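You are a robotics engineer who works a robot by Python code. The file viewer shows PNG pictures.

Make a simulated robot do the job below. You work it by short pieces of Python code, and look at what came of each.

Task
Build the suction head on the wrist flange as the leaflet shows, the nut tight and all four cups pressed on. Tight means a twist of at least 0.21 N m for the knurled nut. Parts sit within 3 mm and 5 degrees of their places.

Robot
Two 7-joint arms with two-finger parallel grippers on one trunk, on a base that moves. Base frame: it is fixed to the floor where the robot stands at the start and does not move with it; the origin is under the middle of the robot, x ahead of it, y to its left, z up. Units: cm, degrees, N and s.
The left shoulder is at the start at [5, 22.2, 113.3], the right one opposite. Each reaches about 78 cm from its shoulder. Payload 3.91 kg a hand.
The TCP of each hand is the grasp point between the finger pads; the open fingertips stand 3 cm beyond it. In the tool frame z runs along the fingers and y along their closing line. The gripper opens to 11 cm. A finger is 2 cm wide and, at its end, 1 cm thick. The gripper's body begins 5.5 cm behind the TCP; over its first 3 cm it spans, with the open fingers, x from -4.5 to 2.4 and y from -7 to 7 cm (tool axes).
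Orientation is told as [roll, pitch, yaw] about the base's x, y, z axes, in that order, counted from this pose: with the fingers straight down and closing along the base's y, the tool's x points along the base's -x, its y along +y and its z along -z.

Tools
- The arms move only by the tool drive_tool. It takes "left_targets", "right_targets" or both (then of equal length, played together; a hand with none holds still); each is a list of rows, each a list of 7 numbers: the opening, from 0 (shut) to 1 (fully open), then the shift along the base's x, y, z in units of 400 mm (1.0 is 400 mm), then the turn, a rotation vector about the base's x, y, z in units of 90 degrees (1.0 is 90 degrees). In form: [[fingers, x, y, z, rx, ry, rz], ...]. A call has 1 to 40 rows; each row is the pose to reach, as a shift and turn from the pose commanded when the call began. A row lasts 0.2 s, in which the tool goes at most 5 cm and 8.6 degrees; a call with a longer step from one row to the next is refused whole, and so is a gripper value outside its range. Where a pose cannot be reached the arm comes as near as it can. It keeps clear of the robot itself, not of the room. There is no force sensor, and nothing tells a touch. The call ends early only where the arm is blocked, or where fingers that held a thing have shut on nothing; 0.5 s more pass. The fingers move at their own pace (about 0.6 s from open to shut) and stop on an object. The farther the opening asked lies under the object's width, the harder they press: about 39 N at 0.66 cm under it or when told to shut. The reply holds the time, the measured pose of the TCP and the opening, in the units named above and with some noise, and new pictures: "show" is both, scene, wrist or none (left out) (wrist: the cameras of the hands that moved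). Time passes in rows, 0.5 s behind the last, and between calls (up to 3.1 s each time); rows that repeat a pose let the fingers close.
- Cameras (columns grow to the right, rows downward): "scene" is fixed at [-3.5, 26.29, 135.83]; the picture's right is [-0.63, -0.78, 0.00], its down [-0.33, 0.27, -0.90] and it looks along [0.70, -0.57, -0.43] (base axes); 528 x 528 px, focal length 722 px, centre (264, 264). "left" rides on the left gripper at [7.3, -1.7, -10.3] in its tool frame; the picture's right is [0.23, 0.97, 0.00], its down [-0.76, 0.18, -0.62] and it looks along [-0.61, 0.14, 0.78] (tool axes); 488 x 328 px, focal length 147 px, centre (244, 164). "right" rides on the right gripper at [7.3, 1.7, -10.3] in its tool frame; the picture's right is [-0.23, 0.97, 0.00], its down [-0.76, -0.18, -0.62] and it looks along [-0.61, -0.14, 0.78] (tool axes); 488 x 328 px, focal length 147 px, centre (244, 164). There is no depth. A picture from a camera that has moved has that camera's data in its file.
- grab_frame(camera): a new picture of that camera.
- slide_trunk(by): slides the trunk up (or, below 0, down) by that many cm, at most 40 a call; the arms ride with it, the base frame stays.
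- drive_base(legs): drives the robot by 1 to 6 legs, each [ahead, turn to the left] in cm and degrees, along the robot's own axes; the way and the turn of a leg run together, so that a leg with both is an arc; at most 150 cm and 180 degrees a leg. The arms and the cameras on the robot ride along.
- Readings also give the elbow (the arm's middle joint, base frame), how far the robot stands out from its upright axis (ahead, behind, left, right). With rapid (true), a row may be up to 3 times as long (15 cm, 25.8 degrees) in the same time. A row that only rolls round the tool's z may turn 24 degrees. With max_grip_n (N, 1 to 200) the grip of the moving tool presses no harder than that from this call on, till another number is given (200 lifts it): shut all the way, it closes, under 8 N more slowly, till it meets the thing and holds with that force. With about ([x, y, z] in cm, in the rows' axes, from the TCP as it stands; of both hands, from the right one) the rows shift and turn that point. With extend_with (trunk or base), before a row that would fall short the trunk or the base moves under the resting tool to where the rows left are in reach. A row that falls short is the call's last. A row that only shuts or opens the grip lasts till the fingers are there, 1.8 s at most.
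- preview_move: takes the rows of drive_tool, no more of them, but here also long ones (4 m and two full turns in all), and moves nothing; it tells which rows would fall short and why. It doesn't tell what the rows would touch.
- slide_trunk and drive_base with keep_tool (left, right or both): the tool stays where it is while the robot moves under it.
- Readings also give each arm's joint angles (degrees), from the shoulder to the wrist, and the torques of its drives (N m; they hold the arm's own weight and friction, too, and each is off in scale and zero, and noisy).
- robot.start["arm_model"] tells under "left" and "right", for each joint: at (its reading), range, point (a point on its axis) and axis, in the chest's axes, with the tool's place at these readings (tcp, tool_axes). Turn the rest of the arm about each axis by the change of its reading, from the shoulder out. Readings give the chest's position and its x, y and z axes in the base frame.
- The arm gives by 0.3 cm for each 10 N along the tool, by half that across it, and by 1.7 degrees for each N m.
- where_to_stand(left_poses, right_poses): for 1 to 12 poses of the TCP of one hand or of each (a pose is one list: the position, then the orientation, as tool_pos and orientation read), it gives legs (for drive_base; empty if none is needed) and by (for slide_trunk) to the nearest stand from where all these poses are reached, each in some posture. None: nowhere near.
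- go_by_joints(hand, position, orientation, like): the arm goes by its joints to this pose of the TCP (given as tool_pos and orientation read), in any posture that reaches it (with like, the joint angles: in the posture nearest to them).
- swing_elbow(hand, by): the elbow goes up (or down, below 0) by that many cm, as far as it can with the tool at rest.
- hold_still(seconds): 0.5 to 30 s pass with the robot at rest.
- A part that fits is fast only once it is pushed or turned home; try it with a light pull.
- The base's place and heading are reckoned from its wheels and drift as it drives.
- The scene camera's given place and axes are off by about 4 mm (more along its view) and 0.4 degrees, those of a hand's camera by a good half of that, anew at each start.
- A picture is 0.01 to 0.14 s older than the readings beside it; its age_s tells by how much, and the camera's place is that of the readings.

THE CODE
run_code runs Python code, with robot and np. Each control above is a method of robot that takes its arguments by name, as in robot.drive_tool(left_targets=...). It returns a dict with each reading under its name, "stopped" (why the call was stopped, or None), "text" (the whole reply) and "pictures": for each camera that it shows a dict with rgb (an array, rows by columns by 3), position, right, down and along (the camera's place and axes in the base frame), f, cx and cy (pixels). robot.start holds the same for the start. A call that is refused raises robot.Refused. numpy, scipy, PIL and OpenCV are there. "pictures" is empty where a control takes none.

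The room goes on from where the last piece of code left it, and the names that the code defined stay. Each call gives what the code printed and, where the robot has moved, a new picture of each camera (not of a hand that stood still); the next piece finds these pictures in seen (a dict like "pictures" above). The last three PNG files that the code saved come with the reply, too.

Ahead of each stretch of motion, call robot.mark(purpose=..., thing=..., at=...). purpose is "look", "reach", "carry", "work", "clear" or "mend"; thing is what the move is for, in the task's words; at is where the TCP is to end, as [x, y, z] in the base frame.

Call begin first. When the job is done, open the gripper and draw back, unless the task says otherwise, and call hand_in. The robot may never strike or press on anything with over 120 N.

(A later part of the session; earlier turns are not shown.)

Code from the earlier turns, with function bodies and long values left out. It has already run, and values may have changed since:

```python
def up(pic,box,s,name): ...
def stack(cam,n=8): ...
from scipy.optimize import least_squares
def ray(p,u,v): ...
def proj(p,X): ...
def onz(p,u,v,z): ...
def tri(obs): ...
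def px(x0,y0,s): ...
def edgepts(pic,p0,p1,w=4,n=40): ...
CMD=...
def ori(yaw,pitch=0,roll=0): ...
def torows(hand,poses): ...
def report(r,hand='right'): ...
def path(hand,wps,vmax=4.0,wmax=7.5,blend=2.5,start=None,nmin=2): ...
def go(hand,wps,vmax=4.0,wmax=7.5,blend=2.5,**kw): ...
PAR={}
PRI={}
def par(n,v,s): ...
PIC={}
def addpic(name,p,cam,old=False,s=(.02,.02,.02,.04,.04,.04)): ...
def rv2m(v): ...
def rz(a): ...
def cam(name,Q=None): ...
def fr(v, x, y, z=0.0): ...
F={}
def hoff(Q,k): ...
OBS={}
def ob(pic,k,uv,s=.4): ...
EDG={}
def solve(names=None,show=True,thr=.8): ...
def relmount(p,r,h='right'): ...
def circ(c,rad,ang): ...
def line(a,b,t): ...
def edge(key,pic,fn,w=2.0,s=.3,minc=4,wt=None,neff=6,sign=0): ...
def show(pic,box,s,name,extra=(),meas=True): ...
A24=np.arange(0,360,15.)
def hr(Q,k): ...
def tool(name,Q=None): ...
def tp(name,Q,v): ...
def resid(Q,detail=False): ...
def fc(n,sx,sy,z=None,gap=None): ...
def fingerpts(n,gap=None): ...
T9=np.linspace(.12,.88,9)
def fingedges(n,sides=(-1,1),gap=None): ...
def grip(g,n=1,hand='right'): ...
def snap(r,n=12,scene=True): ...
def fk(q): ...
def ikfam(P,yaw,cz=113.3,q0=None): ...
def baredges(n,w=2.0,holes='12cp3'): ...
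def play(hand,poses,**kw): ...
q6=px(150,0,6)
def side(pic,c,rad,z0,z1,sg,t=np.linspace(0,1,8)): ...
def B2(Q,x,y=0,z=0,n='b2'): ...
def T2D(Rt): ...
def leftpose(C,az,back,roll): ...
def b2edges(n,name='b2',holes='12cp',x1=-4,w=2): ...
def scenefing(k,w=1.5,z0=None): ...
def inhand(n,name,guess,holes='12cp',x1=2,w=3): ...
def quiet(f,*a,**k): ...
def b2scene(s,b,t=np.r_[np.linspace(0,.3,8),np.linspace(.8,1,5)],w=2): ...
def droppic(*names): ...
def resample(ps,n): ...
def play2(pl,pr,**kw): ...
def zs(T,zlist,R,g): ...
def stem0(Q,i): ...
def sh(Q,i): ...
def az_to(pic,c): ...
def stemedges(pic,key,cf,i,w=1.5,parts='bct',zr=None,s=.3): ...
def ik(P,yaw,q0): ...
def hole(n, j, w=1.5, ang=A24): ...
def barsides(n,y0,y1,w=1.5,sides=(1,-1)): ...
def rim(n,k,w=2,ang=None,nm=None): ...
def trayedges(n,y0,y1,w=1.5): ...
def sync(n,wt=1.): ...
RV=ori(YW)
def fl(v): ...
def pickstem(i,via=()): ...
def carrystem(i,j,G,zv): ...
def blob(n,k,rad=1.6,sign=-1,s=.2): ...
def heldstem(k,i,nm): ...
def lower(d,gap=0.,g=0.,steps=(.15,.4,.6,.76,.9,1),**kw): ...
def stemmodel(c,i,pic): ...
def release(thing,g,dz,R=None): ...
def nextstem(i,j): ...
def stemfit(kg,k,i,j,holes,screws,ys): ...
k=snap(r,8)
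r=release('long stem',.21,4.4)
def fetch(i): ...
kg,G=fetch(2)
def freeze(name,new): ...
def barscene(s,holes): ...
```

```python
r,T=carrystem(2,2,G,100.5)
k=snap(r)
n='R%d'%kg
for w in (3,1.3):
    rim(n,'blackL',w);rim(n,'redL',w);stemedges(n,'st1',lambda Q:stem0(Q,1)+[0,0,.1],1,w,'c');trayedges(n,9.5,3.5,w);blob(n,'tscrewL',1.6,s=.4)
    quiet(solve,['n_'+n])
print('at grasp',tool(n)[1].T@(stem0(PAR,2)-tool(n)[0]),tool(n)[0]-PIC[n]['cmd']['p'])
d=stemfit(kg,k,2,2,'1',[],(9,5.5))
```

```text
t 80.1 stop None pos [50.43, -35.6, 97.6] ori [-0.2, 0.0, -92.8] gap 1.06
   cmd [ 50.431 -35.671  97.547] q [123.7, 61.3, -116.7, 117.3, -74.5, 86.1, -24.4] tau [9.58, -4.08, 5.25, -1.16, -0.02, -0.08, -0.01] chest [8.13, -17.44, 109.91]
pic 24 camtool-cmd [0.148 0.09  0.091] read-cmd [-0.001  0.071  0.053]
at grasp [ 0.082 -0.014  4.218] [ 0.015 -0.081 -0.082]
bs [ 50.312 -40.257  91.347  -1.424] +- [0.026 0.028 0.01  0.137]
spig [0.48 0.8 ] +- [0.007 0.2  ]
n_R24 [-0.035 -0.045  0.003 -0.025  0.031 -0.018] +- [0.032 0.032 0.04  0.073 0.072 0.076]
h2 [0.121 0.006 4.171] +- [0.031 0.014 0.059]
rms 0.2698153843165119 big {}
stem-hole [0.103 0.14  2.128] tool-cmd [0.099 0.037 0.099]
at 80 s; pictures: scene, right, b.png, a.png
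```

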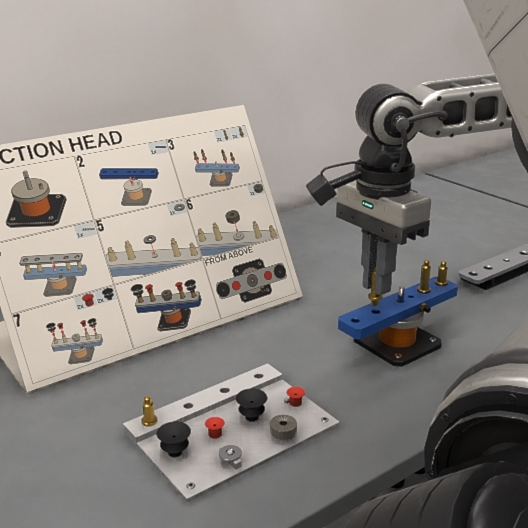

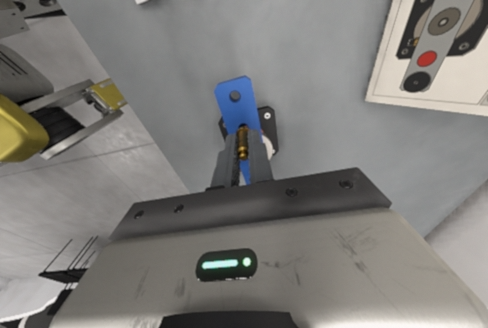

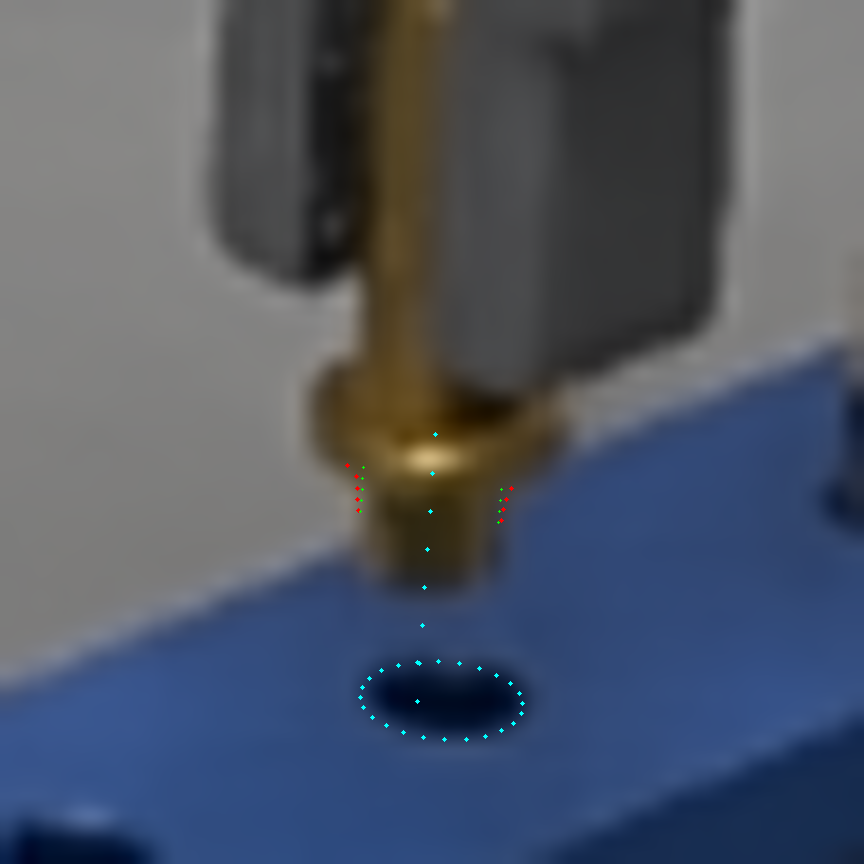

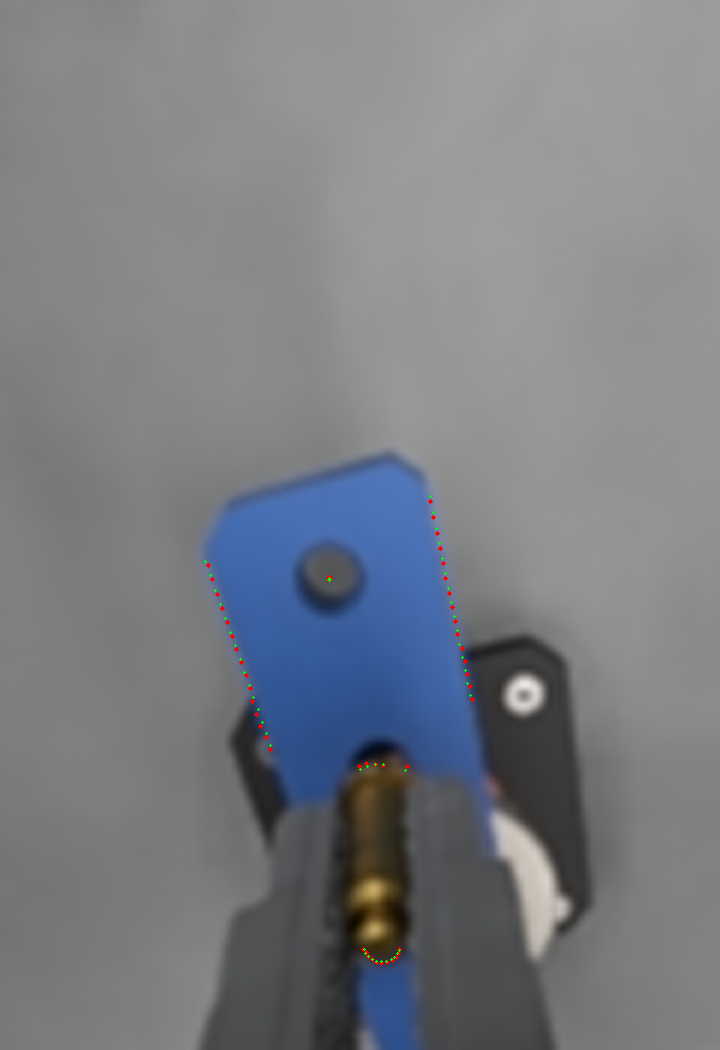

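```python
c=CMD['right'];p0=c['p']
ps=[(p0+[dx,-.13,-dz],RV,0.) for dx,dz in ((-.07,.3),(-.07,.8),(-.07,1.25),(-.06,1.6),(-.02,1.87),(.02,2.03))]
r=play('right',ps)
k=snap(r,8)
u,v=proj(cam('S'),F['H2'](PAR))
show('S%d'%k,(u-40,v-45,u+40,v+30),13,'b.png',[stemmodel(F['H2'](PAR),2,'S'),circ(F['H1'](PAR),.57,A24)])
```

```text
t 81.5 stop None pos [50.38, -35.87, 95.67] ori [0.0, -0.1, -92.8] gap 1.06
   cmd [ 50.451 -35.801  95.517] q [121.3, 62.0, -117.7, 118.3, -77.2, 83.9, -24.1] tau [8.31, -3.68, 4.84, -1.06, -0.15, -0.23, 0.0] chest [8.11, -17.44, 109.91]
pic 25 camtool-cmd [-0.003 -0.201  0.077] read-cmd [-0.071 -0.069  0.153]
at 81 s; pictures: scene, right, b.png
```

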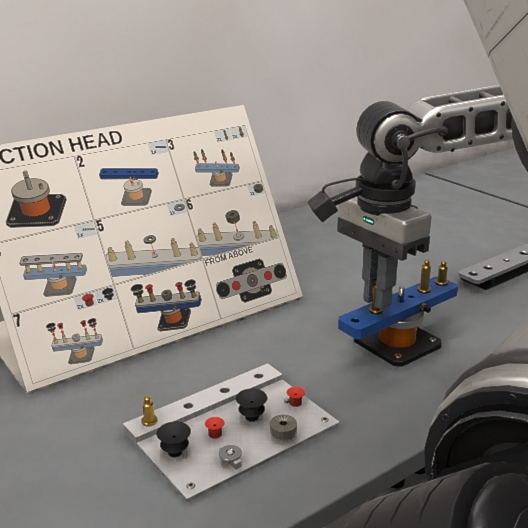

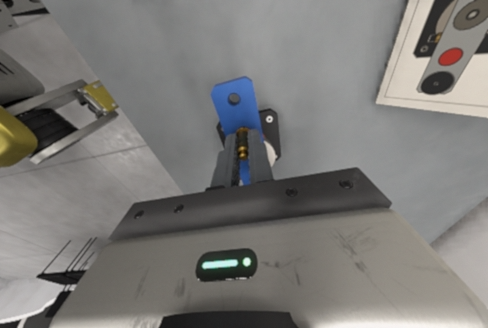

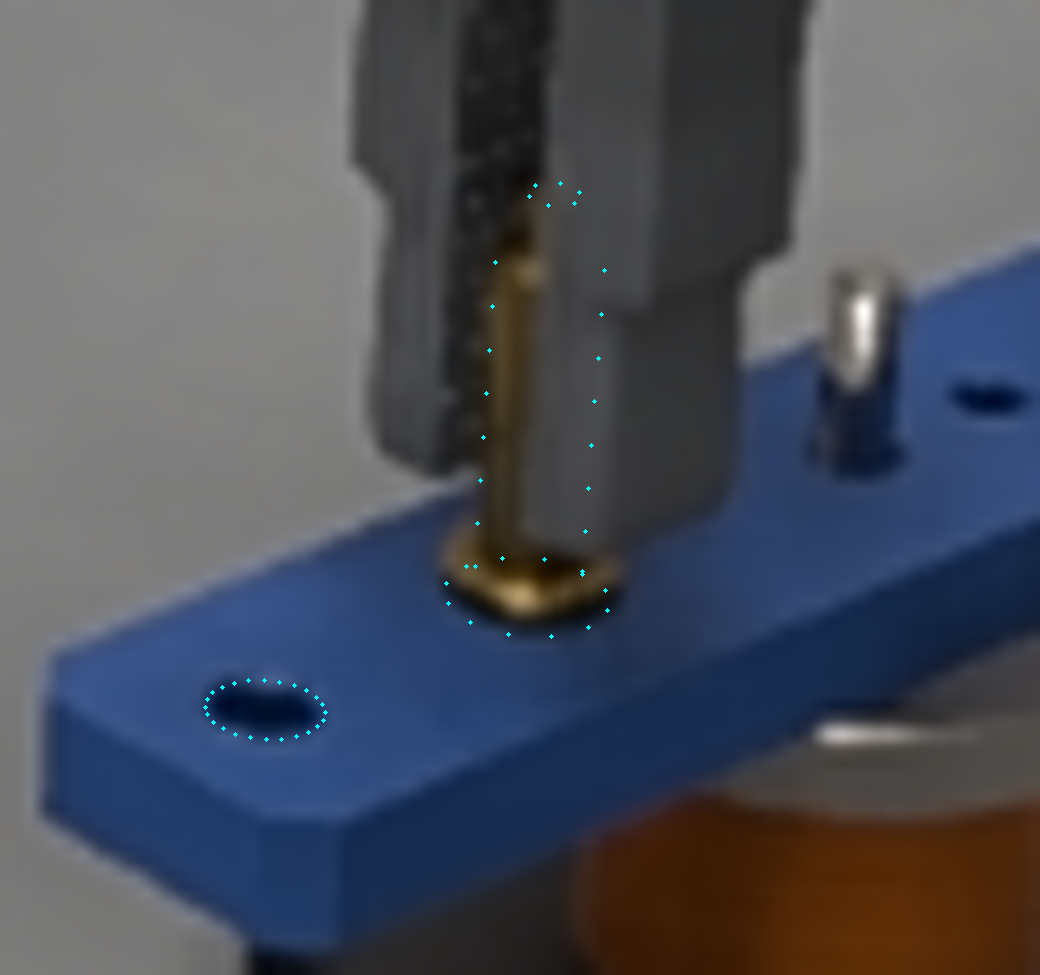

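```python
CMD['right']['p']=CMD['right']['p']+[.02,-.05,0]
r=release('long stem',.21,4.4)
kg,G=fetch(1)
freeze('bs','bs1');PRI['bs']=(PAR['bs1'].copy(),np.array([.04,.04,.01,2]))
barscene('S%d'%kg,'1')
r,T=carrystem(1,1,G,100.)
k=snap(r)
d=stemfit(kg,k,1,1,'',['fs1'],(9,7.5))
show('S%d'%kg,(330,245,470,350),8,'c.png',[stemmodel(F['H%d'%i](PAR),i,'S') for i in (2,3,4)])
```

```text
t 82.9 stop None pos [50.34, -35.83, 99.87] ori [0.0, 0.0, -92.8] gap 2.34
   cmd [ 50.471 -35.851  99.917] q [127.0, 61.0, -116.1, 116.2, -71.5, 89.0, -25.2] tau [8.42, -4.44, 5.18, -1.31, 0.05, -0.05, 0.03] chest [8.12, -17.44, 109.93]
t 86.4 stop None pos [55.39, -5.03, 89.87] ori [0.0, -0.1, -92.8] gap 1.06
   cmd [55.528 -5.051 89.932] q [103.0, 0.8, -113.1, 68.8, -68.7, 74.3, -13.8] tau [14.28, 0.57, 4.43, -1.57, -0.04, -0.09, -0.03] chest [8.2, -17.39, 110.08]
pic 26 camtool-cmd [-0.112  0.011 -0.009] read-cmd [-0.138  0.021 -0.062]
bs [ 50.303 -40.267  91.347  -1.483]
t 89.5 stop None pos [50.3, -32.18, 96.89] ori [0.0, -0.1, -92.8] gap 1.06
   cmd [ 50.515 -32.098  96.947] q [121.9, 54.8, -116.4, 116.9, -73.8, 82.7, -19.3] tau [9.44, -2.6, 5.04, -1.02, -0.04, -0.16, -0.03] chest [8.2, -17.39, 110.08]
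pic 27 camtool-cmd [-0.147 -0.099 -0.096] read-cmd [-0.215 -0.082 -0.057]
bs [ 50.314 -40.272  91.345  -1.501] +- [0.023 0.03  0.01  0.137]
spig [0.482 0.8  ] +- [0.006 0.2  ]
n_R27 [-0.01   0.004  0.077 -0.069  0.01   0.013] +- [0.031 0.039 0.041 0.075 0.073 0.076]
h1 [0.083 0.002 3.582] +- [0.038 0.016 0.067]
rms 0.2709460177966422 big {}
stem-hole [-0.166 -0.017  2.016] tool-cmd [-0.157 -0.103 -0.004]
at 89 s; pictures: scene, right, b.png, a.png, c.png
```

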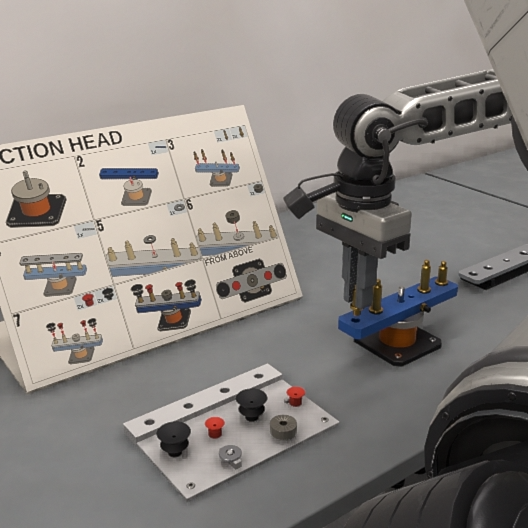

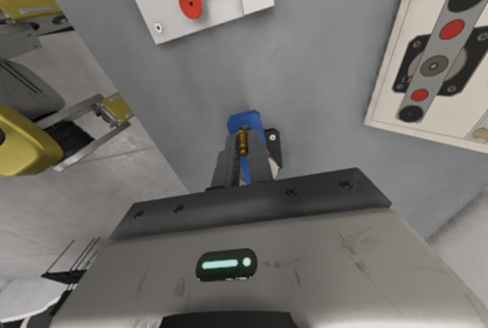

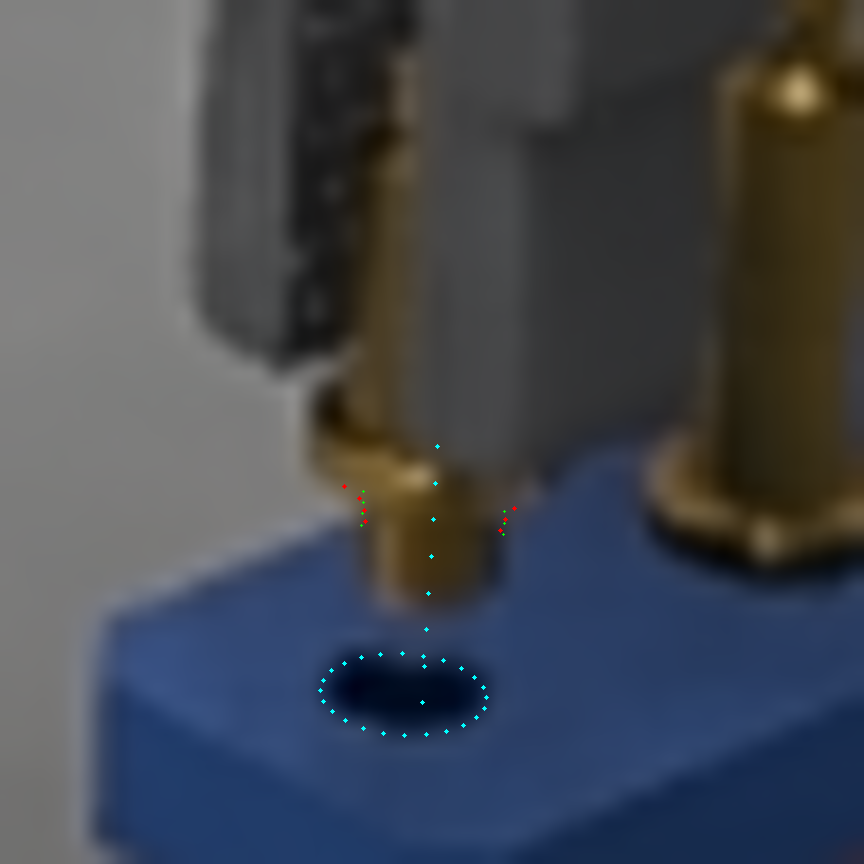

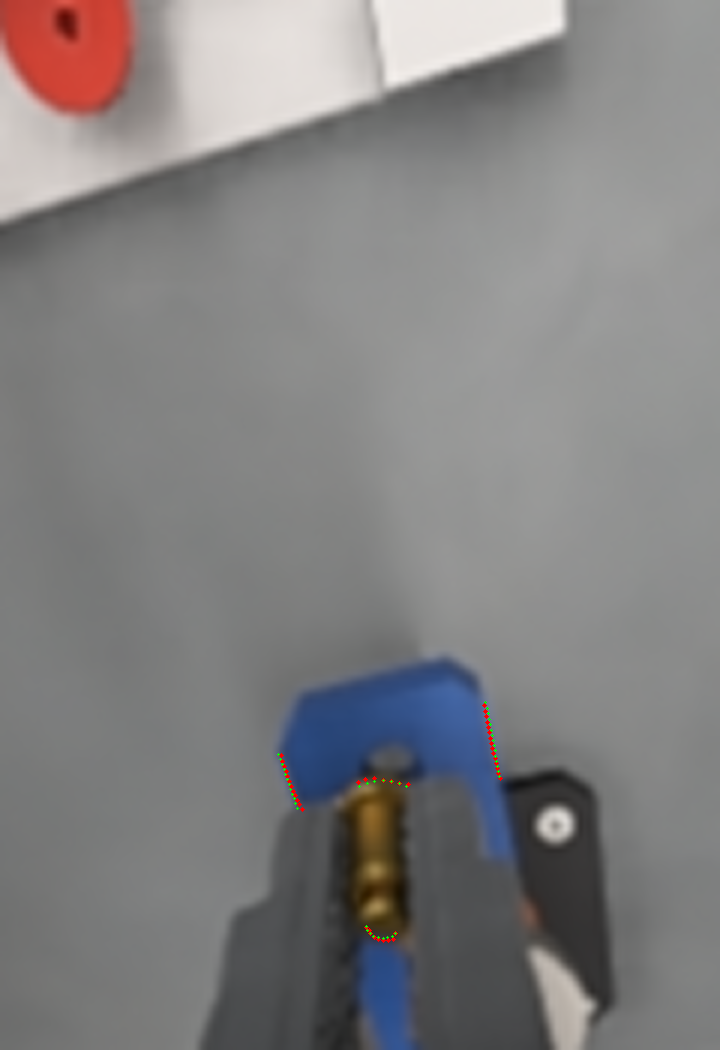

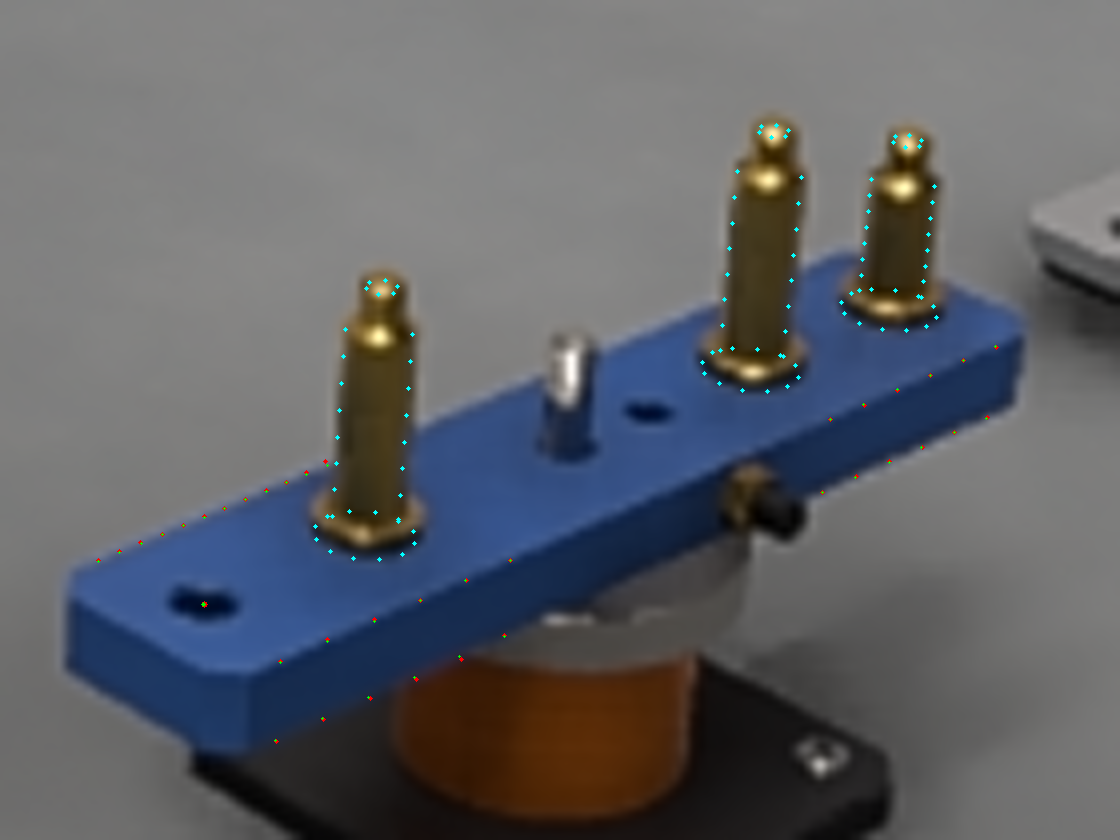

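```python
c=CMD['right'];p0=c['p']
ps=[(p0+[dx,.01,-dz],RV,0.) for dx,dz in ((.17,.3),(.17,.8),(.17,1.25),(.2,1.6),(.28,1.85),(.36,1.95))]
r=play('right',ps)
k=snap(r,8)
u,v=proj(cam('S'),F['H1'](PAR))
show('S%d'%k,(330,245,470,350),8,'b.png',[stemmodel(F['H%d'%i](PAR),i,'S') for i in (1,2,3,4)])
print(PAR['plate'])
show('S%d'%k,(450,240,528,300),14,'a.png',[F['ph1'](PAR),F['ph2'](PAR),F['phc'](PAR)])
```

```text
t 91.0 stop None pos [50.71, -32.03, 95.03] ori [0.0, -0.1, -92.8] gap 1.06
   cmd [ 50.875 -32.088  94.997] q [119.3, 54.3, -117.3, 116.4, -76.1, 80.4, -19.2] tau [9.08, -3.27, 4.88, -1.1, -0.19, -0.31, -0.06] chest [8.17, -17.39, 110.08]
pic 28 camtool-cmd [-0.052  0.101  0.1  ] read-cmd [-0.165  0.058  0.033]
[ 53.855 -70.489  87.04   -2.901]
at 91 s; pictures: scene, right, b.png, a.png
```

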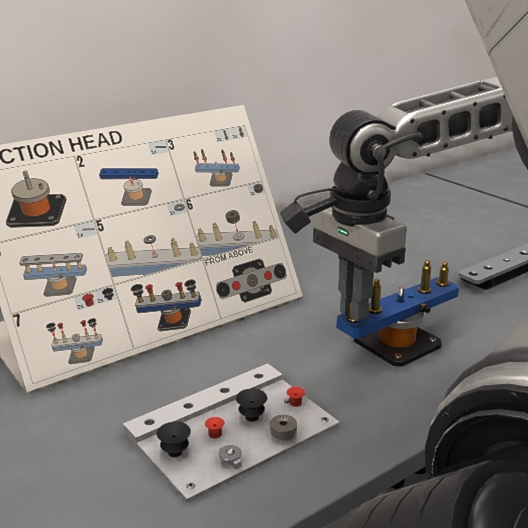

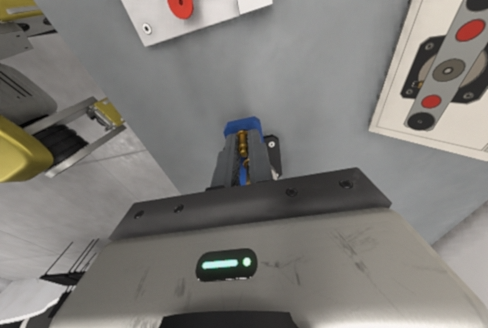

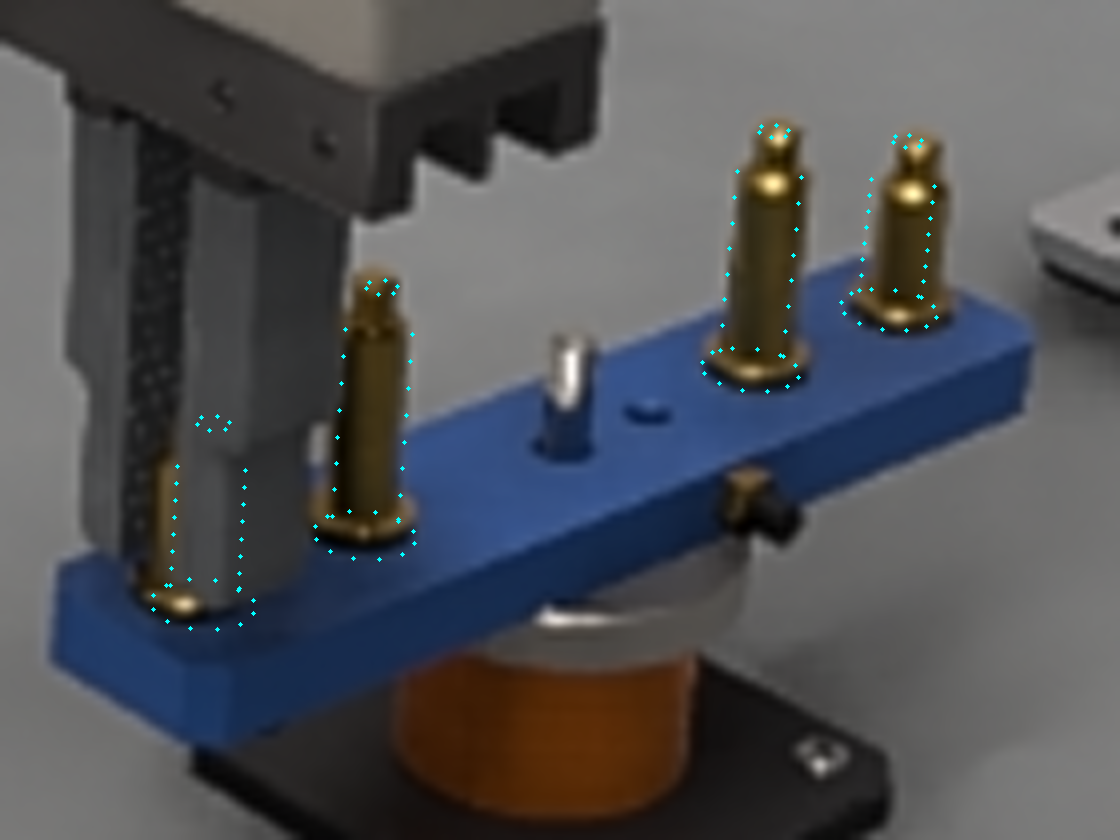

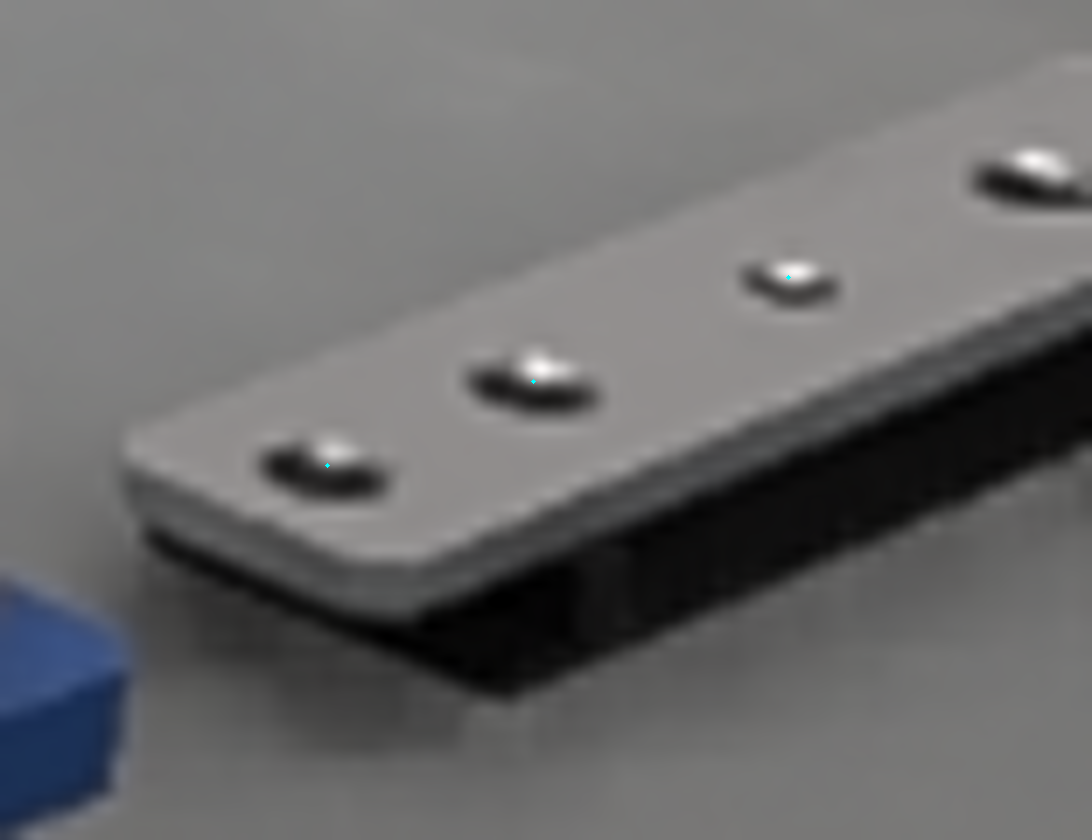

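```python
r=release('short stem',.21,4.2)
c=CMD['right'];pc=PAR['plate'][:3]
robot.mark(purpose='reach',thing='clamp plate',at=fl(pc+[0,0,2.25]))
r=go('right',[(c['p']+[.8,-2.5,2.8],RV,.25),(np.r_[pc[:2],100],RV,.48),(pc+[0,0,4.6],RV,.48)],blend=5)
k=snap(r)
ex=[circ(F['ph'+j](PAR),.65,A24[::2]) for j in '12c34']
show('R%d'%k,(150,0,350,200),6,'a.png',ex);show('S%d'%k,(330,225,528,350),7,'b.png',ex)
```

```text
t 92.5 stop None pos [50.76, -32.05, 99.2] ori [0.0, -0.1, -92.8] gap 2.35
   cmd [ 50.875 -32.088  99.197] q [124.3, 54.0, -115.3, 114.7, -70.8, 85.3, -20.7] tau [9.78, -3.54, 4.96, -1.58, -0.04, -0.06, -0.06] chest [8.2, -17.39, 110.1]
t 95.7 stop None pos [53.67, -70.37, 91.55] ori [-0.2, -0.3, -92.6] gap 5.27
   cmd [ 53.855 -70.489  91.64 ] q [118.0, 90.0, -116.9, 76.4, -90.6, 91.2, -89.9] tau [5.91, -5.99, 5.29, 0.72, -0.05, -0.09, 0.0] chest [8.16, -17.34, 109.99]
pic 29 camtool-cmd [-0.106  0.093 -0.084] read-cmd [-0.185  0.119 -0.09 ]
at 96 s; pictures: scene, right, a.png, b.png
```

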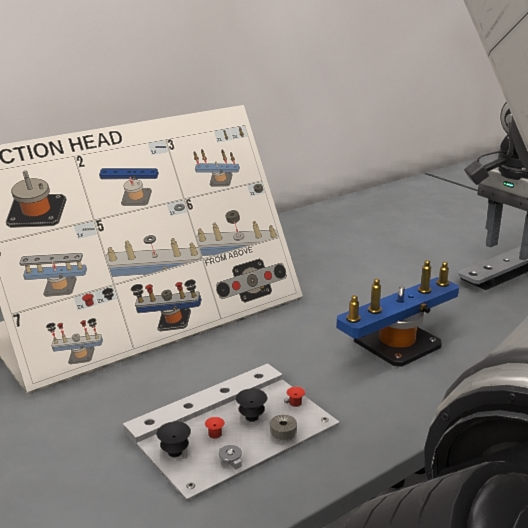

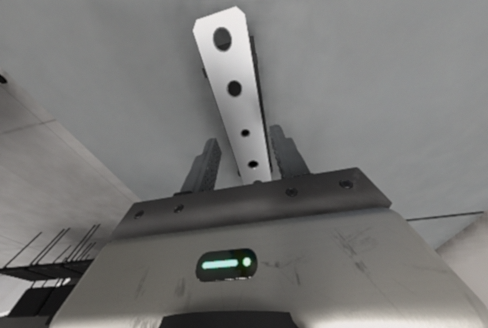

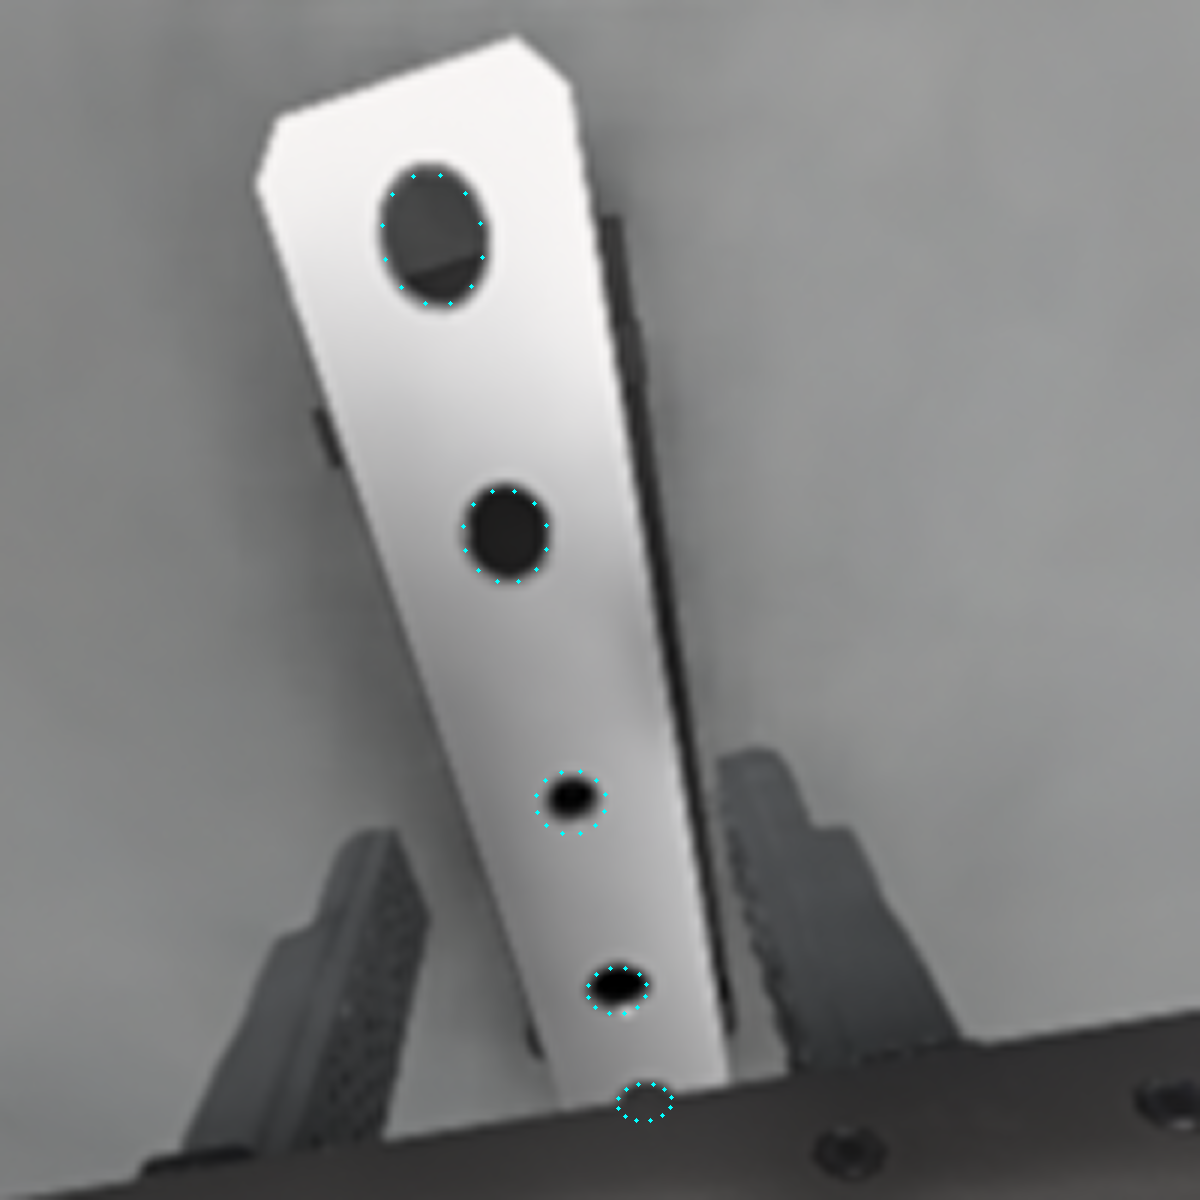

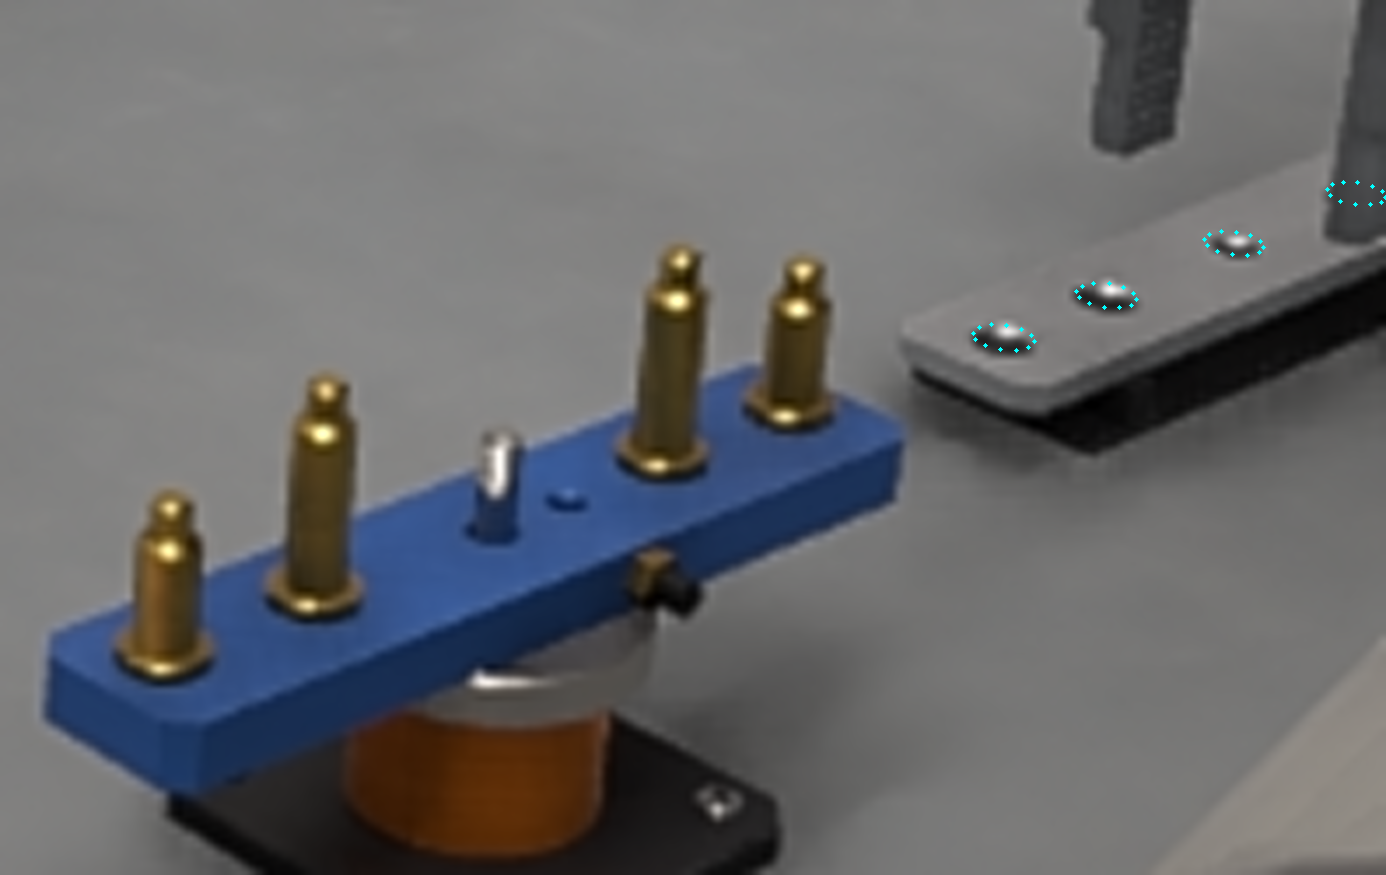

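```python
def centre(n,key,r0,w=1.5,wt=None,ang=A24,s=.2):
    nm='tmp';par(nm,[0,0,r0],.5)
    for ww in (w,1.2):
        edge('tmp',n,lambda Q:circ(F[key](Q)+[Q[nm][0],Q[nm][1],0],Q[nm][2],ang),w=ww,wt=wt)
        if (n,'tmp') not in EDG: PAR.pop(nm);return
        _,fn,uv,nn,_=EDG.pop((n,'tmp'));C=cam(n)
        PAR[nm]=least_squares(lambda x:((proj(C,fn(dict(PAR,tmp=x)))-uv)*nn).sum(1),PAR[nm],loss='soft_l1',f_scale=.3).x
    ob(n,key,proj(C,F[key](PAR)+[PAR[nm][0],PAR[nm][1],0]),s);return PAR.pop(nm)
n='R29'
for j,r0 in (('1',.7),('2',.7),('c',.48),('3',.68)): print(centre(n,'ph'+j,r0,2))
par('pdim',[2.0,.6],[.1,.15])
for w in (2,1.2):
    for sx in (1,-1): edge('ps%d'%sx,n,lambda Q,sx=sx:line(fr(Q['plate'],sx*Q['pdim'][0],8.7),fr(Q['plate'],sx*Q['pdim'][0],-1),np.linspace(0,1,15)),w=w,neff=4)
    edge('pt','S',lambda Q:line(fr(Q['plate'],-Q['pdim'][0],8.7),fr(Q['plate'],-Q['pdim'][0],-1),np.linspace(0,1,15)),w=1.3,neff=4)
    edge('pb','S',lambda Q:line(fr(Q['plate'],-Q['pdim'][0],8.7,-Q['pdim'][1]),fr(Q['plate'],-Q['pdim'][0],-1,-Q['pdim'][1]),np.linspace(0,1,15)),w=1.3,neff=4)
    scenefing(29,w,2.5);edge('f3','S29',lambda Q:line(fc('R29',1,1)(Q),fc('R29',-1,1)(Q),T9),neff=2,w=w)
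    quiet(solve,['plate','pdim','n_R29'])
freeze('bs','bs2');PRI['bs']=(PAR['bs0'].copy(),np.array([.04,.04,.01,2]));PAR['bs']=PAR['bs0'].copy()
barscene('S29','')
solve(show=['plate','pdim','n_R29','bs','fl','holes'],thr=.9)
print(tool(n)[0]-PIC[n]['cmd']['p'],tool(n)[1].T@(PAR['plate'][:3]-tool(n)[0]),T2D(tool(n)[1]).as_euler('xyz',degrees=True))
```

```text
[0.033 0.027 0.708]
[0.049 0.059 0.647]
[0.047 0.083 0.425]
[0.054 0.118 0.578]
bs [ 50.34  -40.268  91.343  -3.353]
fl [ 50.318 -40.31   89.931  -2.708] +- [0.02  0.023 0.027 0.12 ]
holes [4.599 8.166] +- [0.008 0.011]
plate [ 53.865 -70.475  86.99   -2.747] +- [0.029 0.034 0.032 0.123]
bs [ 50.339 -40.268  91.343  -3.337] +- [0.024 0.04  0.01  0.155]
n_R29 [-0.013 -0.008  0.033 -0.032  0.077  0.044] +- [0.032 0.035 0.032 0.072 0.073 0.073]
pdim [2.032 0.681] +- [0.01  0.036]
rms 0.26792839531976614 big {('S16', 'f2'): np.float64(0.92)}
[-0.13   0.078 -0.044] [-0.032  0.157  4.605] [ -0.168  -0.309 -92.672]
at 96 s; pictures: none, as the robot has not moved
```

```python
sync('R29')
G=PAR['plate'][:3]+[0,0,2.24];Rp=ori(-92.72)
robot.mark(purpose='reach',thing='clamp plate',at=fl(G))
ps=path('right',[(G,Rp,.44)],vmax=1.5);ps+=[(G,Rp,.44),(G,Rp,0.)]
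r=play('right',ps);kg=snap(r)
assert 3.8<r['right_finger_gap']<4.2
T=PAR['bs'][:3]+[0,0,.3+.62+2.24];Rp=ori(-93.3)
robot.mark(purpose='carry',thing='clamp plate',at=fl(T))
r=go('right',[(G+[0,0,11],ori(-92.72),0),(np.r_[T[0],T[1]-1,102],Rp,0),(np.r_[T[:2],99.7],Rp,0)],blend=4.5,vmax=3.5)
k=snap(r)
up(PIC['R%d'%k]['p'],(150,0,350,200),6,'a.png');up(PIC['S%d'%k]['p'],(325,215,475,365),8,'b.png')
```

```text
sync [-0.13   0.078 -0.044]
t 97.3 stop None pos [53.86, -70.47, 89.12] ori [0.2, -0.2, -92.8] gap 3.96
   cmd [ 53.865 -70.475  89.23 ] q [114.8, 89.5, -118.6, 75.5, -89.0, 86.3, -90.0] tau [5.54, -6.27, 5.17, 0.21, 0.13, -0.05, -0.1] chest [8.16, -17.34, 109.98]
pic 30 camtool-cmd [ 0.079 -0.009 -0.171] read-cmd [-0.005  0.005 -0.11 ]
t 100.6 stop None pos [50.4, -40.33, 99.82] ori [-0.1, -0.1, -93.5] gap 3.96
   cmd [ 50.339 -40.268  99.7  ] q [124.6, 69.6, -112.6, 116.4, -75.0, 94.1, -30.5] tau [8.31, -3.85, 5.3, -0.77, -0.05, -0.13, -0.01] chest [8.1, -17.28, 109.87]
pic 31 camtool-cmd [ 0.013 -0.028  0.233] read-cmd [ 0.061 -0.062  0.12 ]
at 101 s; pictures: scene, right, a.png, b.png
```

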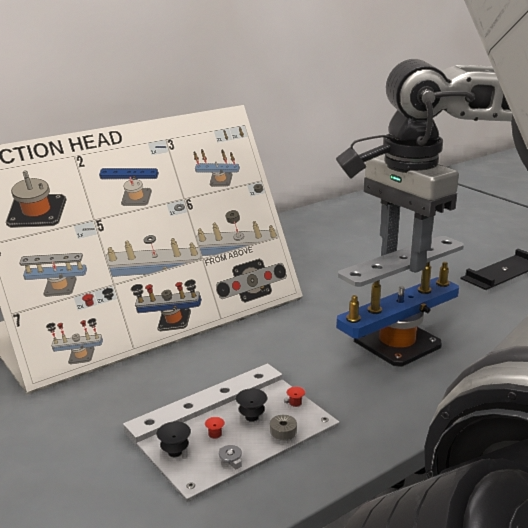

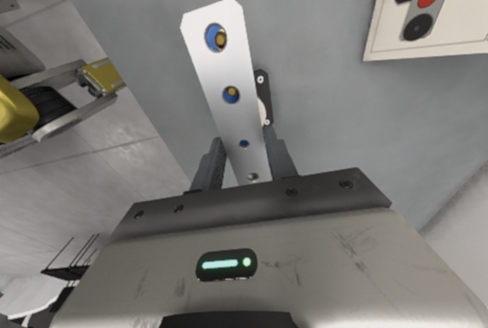

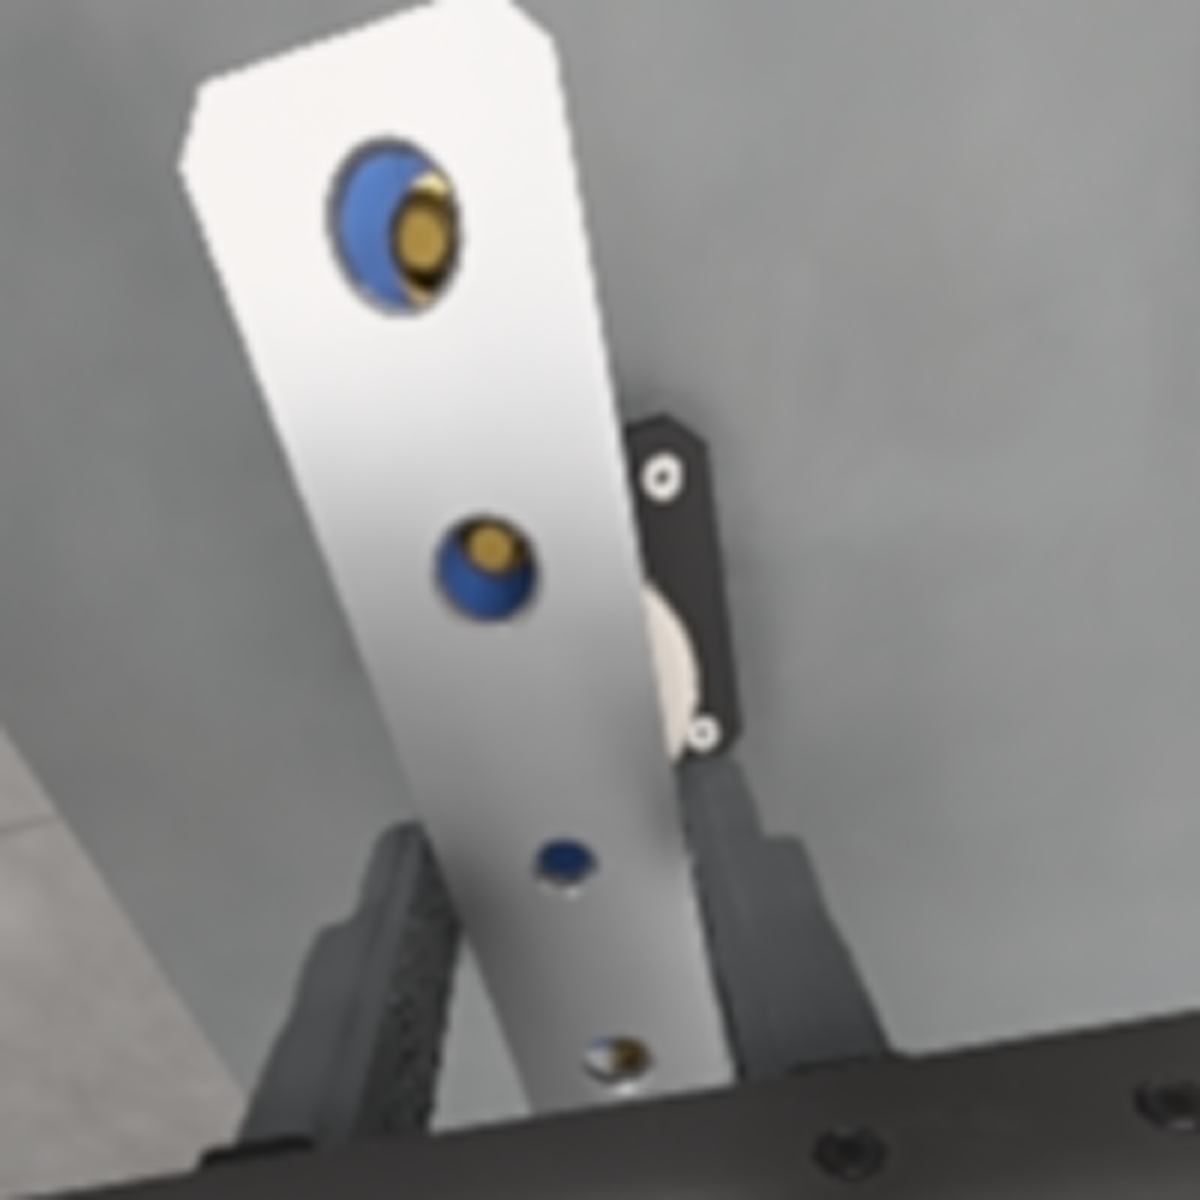

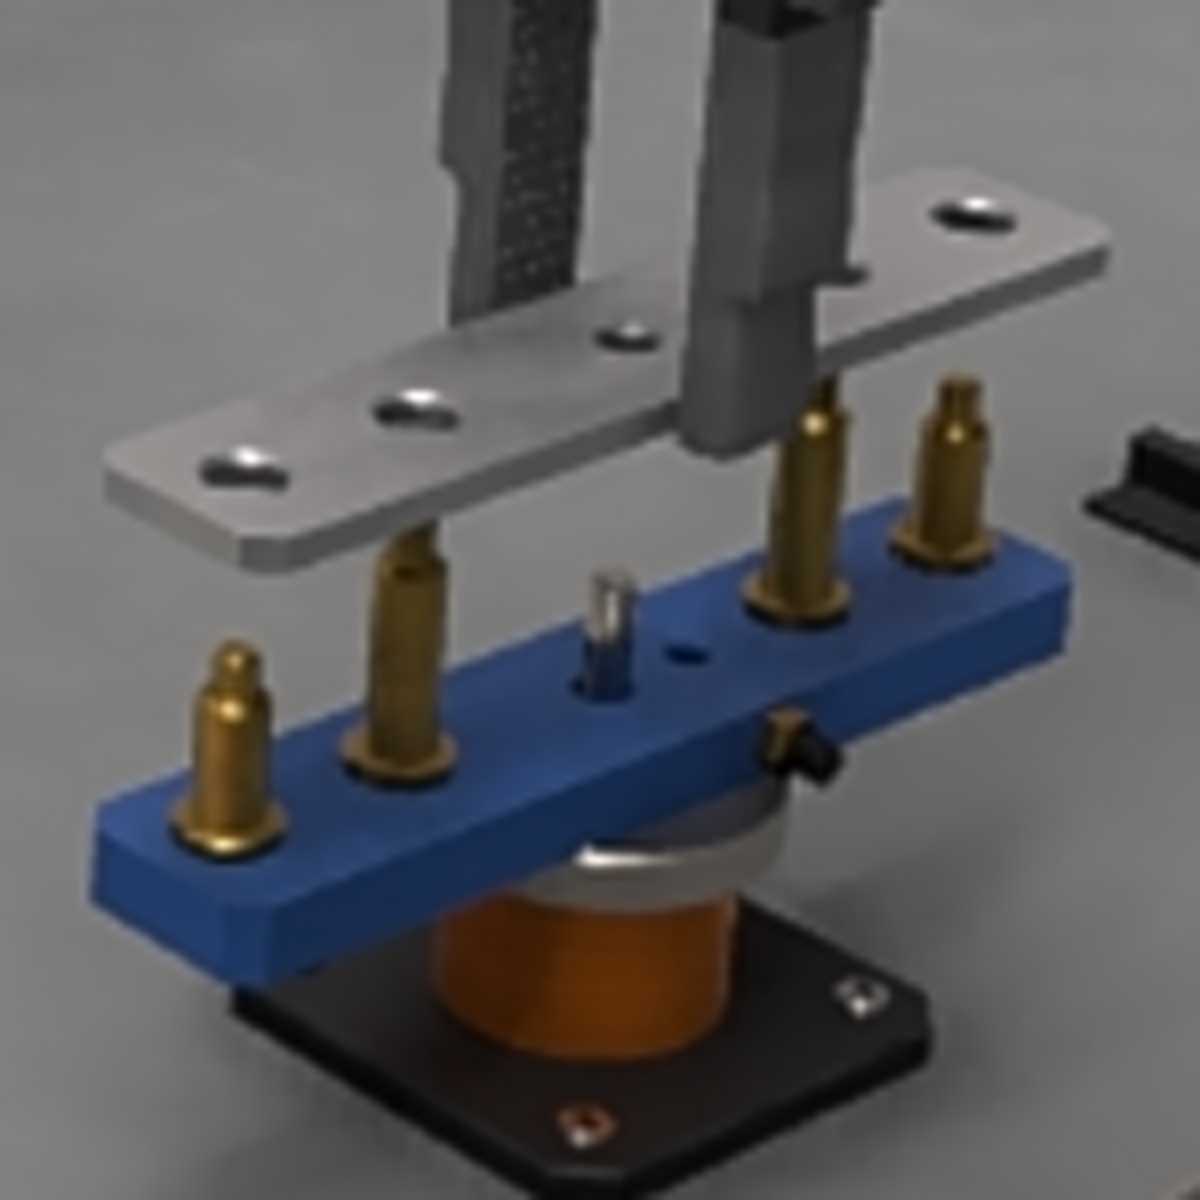

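```python
n='R31';s='S31';s31=px(325,215,8)
ob(n,'fs1',q6(663,476),.2);ob(n,'fs4',q6(703,733),.2);scenefing(31,2,1.2)
quiet(solve,['n_R31'])
par('p31',np.r_[tp(n,PAR,[0,0,2.12]),86.6,0,0],[1,1,1,5,1,.5])
for j in '12c34': F['p31'+j]=lambda Q,j=j:B2(Q,hoff(Q,j),0,0,'p31')
for j,uv in {'1':q6(394,226),'2':q6(486,568),'c':q6(566,863)}.items(): ob(n,'p31'+j,uv,.25)
for j,uv in {'1':s31(245,471),'2':s31(417,410),'c':s31(627,335),'4':s31(975,214)}.items(): ob(s,'p31'+j,uv,.25)
for w in (2,1.2):
    for sy in (1,-1): edge('p31s%d'%sy,n,lambda Q,sy=sy:line(B2(Q,8.7,sy*Q['pdim'][0],0,'p31'),B2(Q,4,sy*Q['pdim'][0],0,'p31'),np.linspace(0,1,12)),w=w,neff=4)
    edge('p31t',s,lambda Q:line(B2(Q,8.7,Q['pdim'][0],0,'p31'),B2(Q,-8.7,Q['pdim'][0],0,'p31'),np.r_[np.linspace(0,.4,8),np.linspace(.65,1,8)]),w=1.3,neff=4)
    quiet(solve,['p31','n_R31'])
solve(show=['p31','n_R31','bs','fl'],thr=.95)
print('in hand',tool(n)[1].T@(PAR['p31'][:3]-tool(n)[0]),'tool-cmd',tool(n)[0]-PIC[n]['cmd']['p'])
for i,uv in ((1,q6(423,236)),(2,q6(492,548))):
    X=onz(cam(n),*uv,91.35+sh(PAR,i)+.95);print('stem top',i,X,'plate hole - top',F['p31%d'%i](PAR)-X,'top - barhole',X-F['H%d'%i](PAR))
print(PAR['p31'][:3]-PAR['bs'][:3])
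```

```text
fl [ 50.318 -40.315  89.931  -2.719] +- [0.02  0.023 0.027 0.115]
bs [ 50.338 -40.268  91.343  -3.329] +- [0.024 0.04  0.01  0.155]
n_R31 [ 0.047  0.029 -0.011  0.073 -0.077 -0.068] +- [0.028 0.03  0.034 0.066 0.065 0.073]
p31 [ 50.4   -40.228  97.676  86.624  -0.055  -0.375] +- [0.027 0.029 0.027 0.137 0.144 0.419]
rms 0.26614447554876525 big {}
in hand [0.02  0.    2.236] tool-cmd [0.066 0.018 0.212]
stem top 1 [ 50.832 -32.033  94.711] plate hole - top [ 0.048 -0.042  2.972] top - barhole [0.02  0.08  3.368]
stem top 2 [ 50.608 -35.718  95.927] plate hole - top [0.062 0.082 1.753] top - barhole [ 0.003 -0.043  4.584]
[0.062 0.039 6.333]
at 101 s; pictures: none, as the robot has not moved
```

```python
c=CMD['right'];p0=c['p'].copy();off0=r['right_tool_pos'][2]-p0[2]
r=play('right',[(p0+[-.07,-.05,-dz],Rp,0.) for dz in (.3,.8,1.3,1.8,2.3,2.8,3.2,3.5)])
if r['right_tool_pos'][2]-CMD['right']['p'][2]-off0<.25 and abs(r['right_joint torques'][5])<1.2 and abs(r['right_joint torques'][4])<1.2:
    r=play('right',[(p0+[-.07,-.06,-dz],ori(y),0.) for dz,y in ((3.9,-93.2),(4.4,-93.0),(4.85,-92.7),(5.15,-92.5),(5.35,-92.4))])
k=snap(r)
up(PIC['R%d'%k]['p'],(150,0,350,200),5,'a.png');up(PIC['S%d'%k]['p'],(325,235,475,365),8,'b.png')
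```

```text
t 102.5 stop None pos [50.25, -40.41, 96.31] ori [-0.1, 0.0, -93.5] gap 3.96
   cmd [ 50.269 -40.318  96.2  ] q [120.3, 70.9, -114.2, 118.4, -79.3, 89.6, -30.2] tau [8.2, -4.27, 5.13, -0.59, -0.13, 0.0, 0.0] chest [8.1, -17.28, 109.87]
t 103.8 stop None pos [50.25, -40.3, 94.55] ori [0.0, -0.3, -92.7] gap 3.96
   cmd [ 50.269 -40.328  94.35 ] q [120.2, 70.7, -117.6, 118.8, -81.0, 86.6, -30.7] tau [6.8, -3.53, 4.16, -0.98, -0.45, -0.25, -0.09] chest [8.1, -17.29, 110.03]
pic 32 camtool-cmd [-0.01  -0.046  0.316] read-cmd [-0.019  0.028  0.2  ]
at 104 s; pictures: scene, right, a.png, b.png
```

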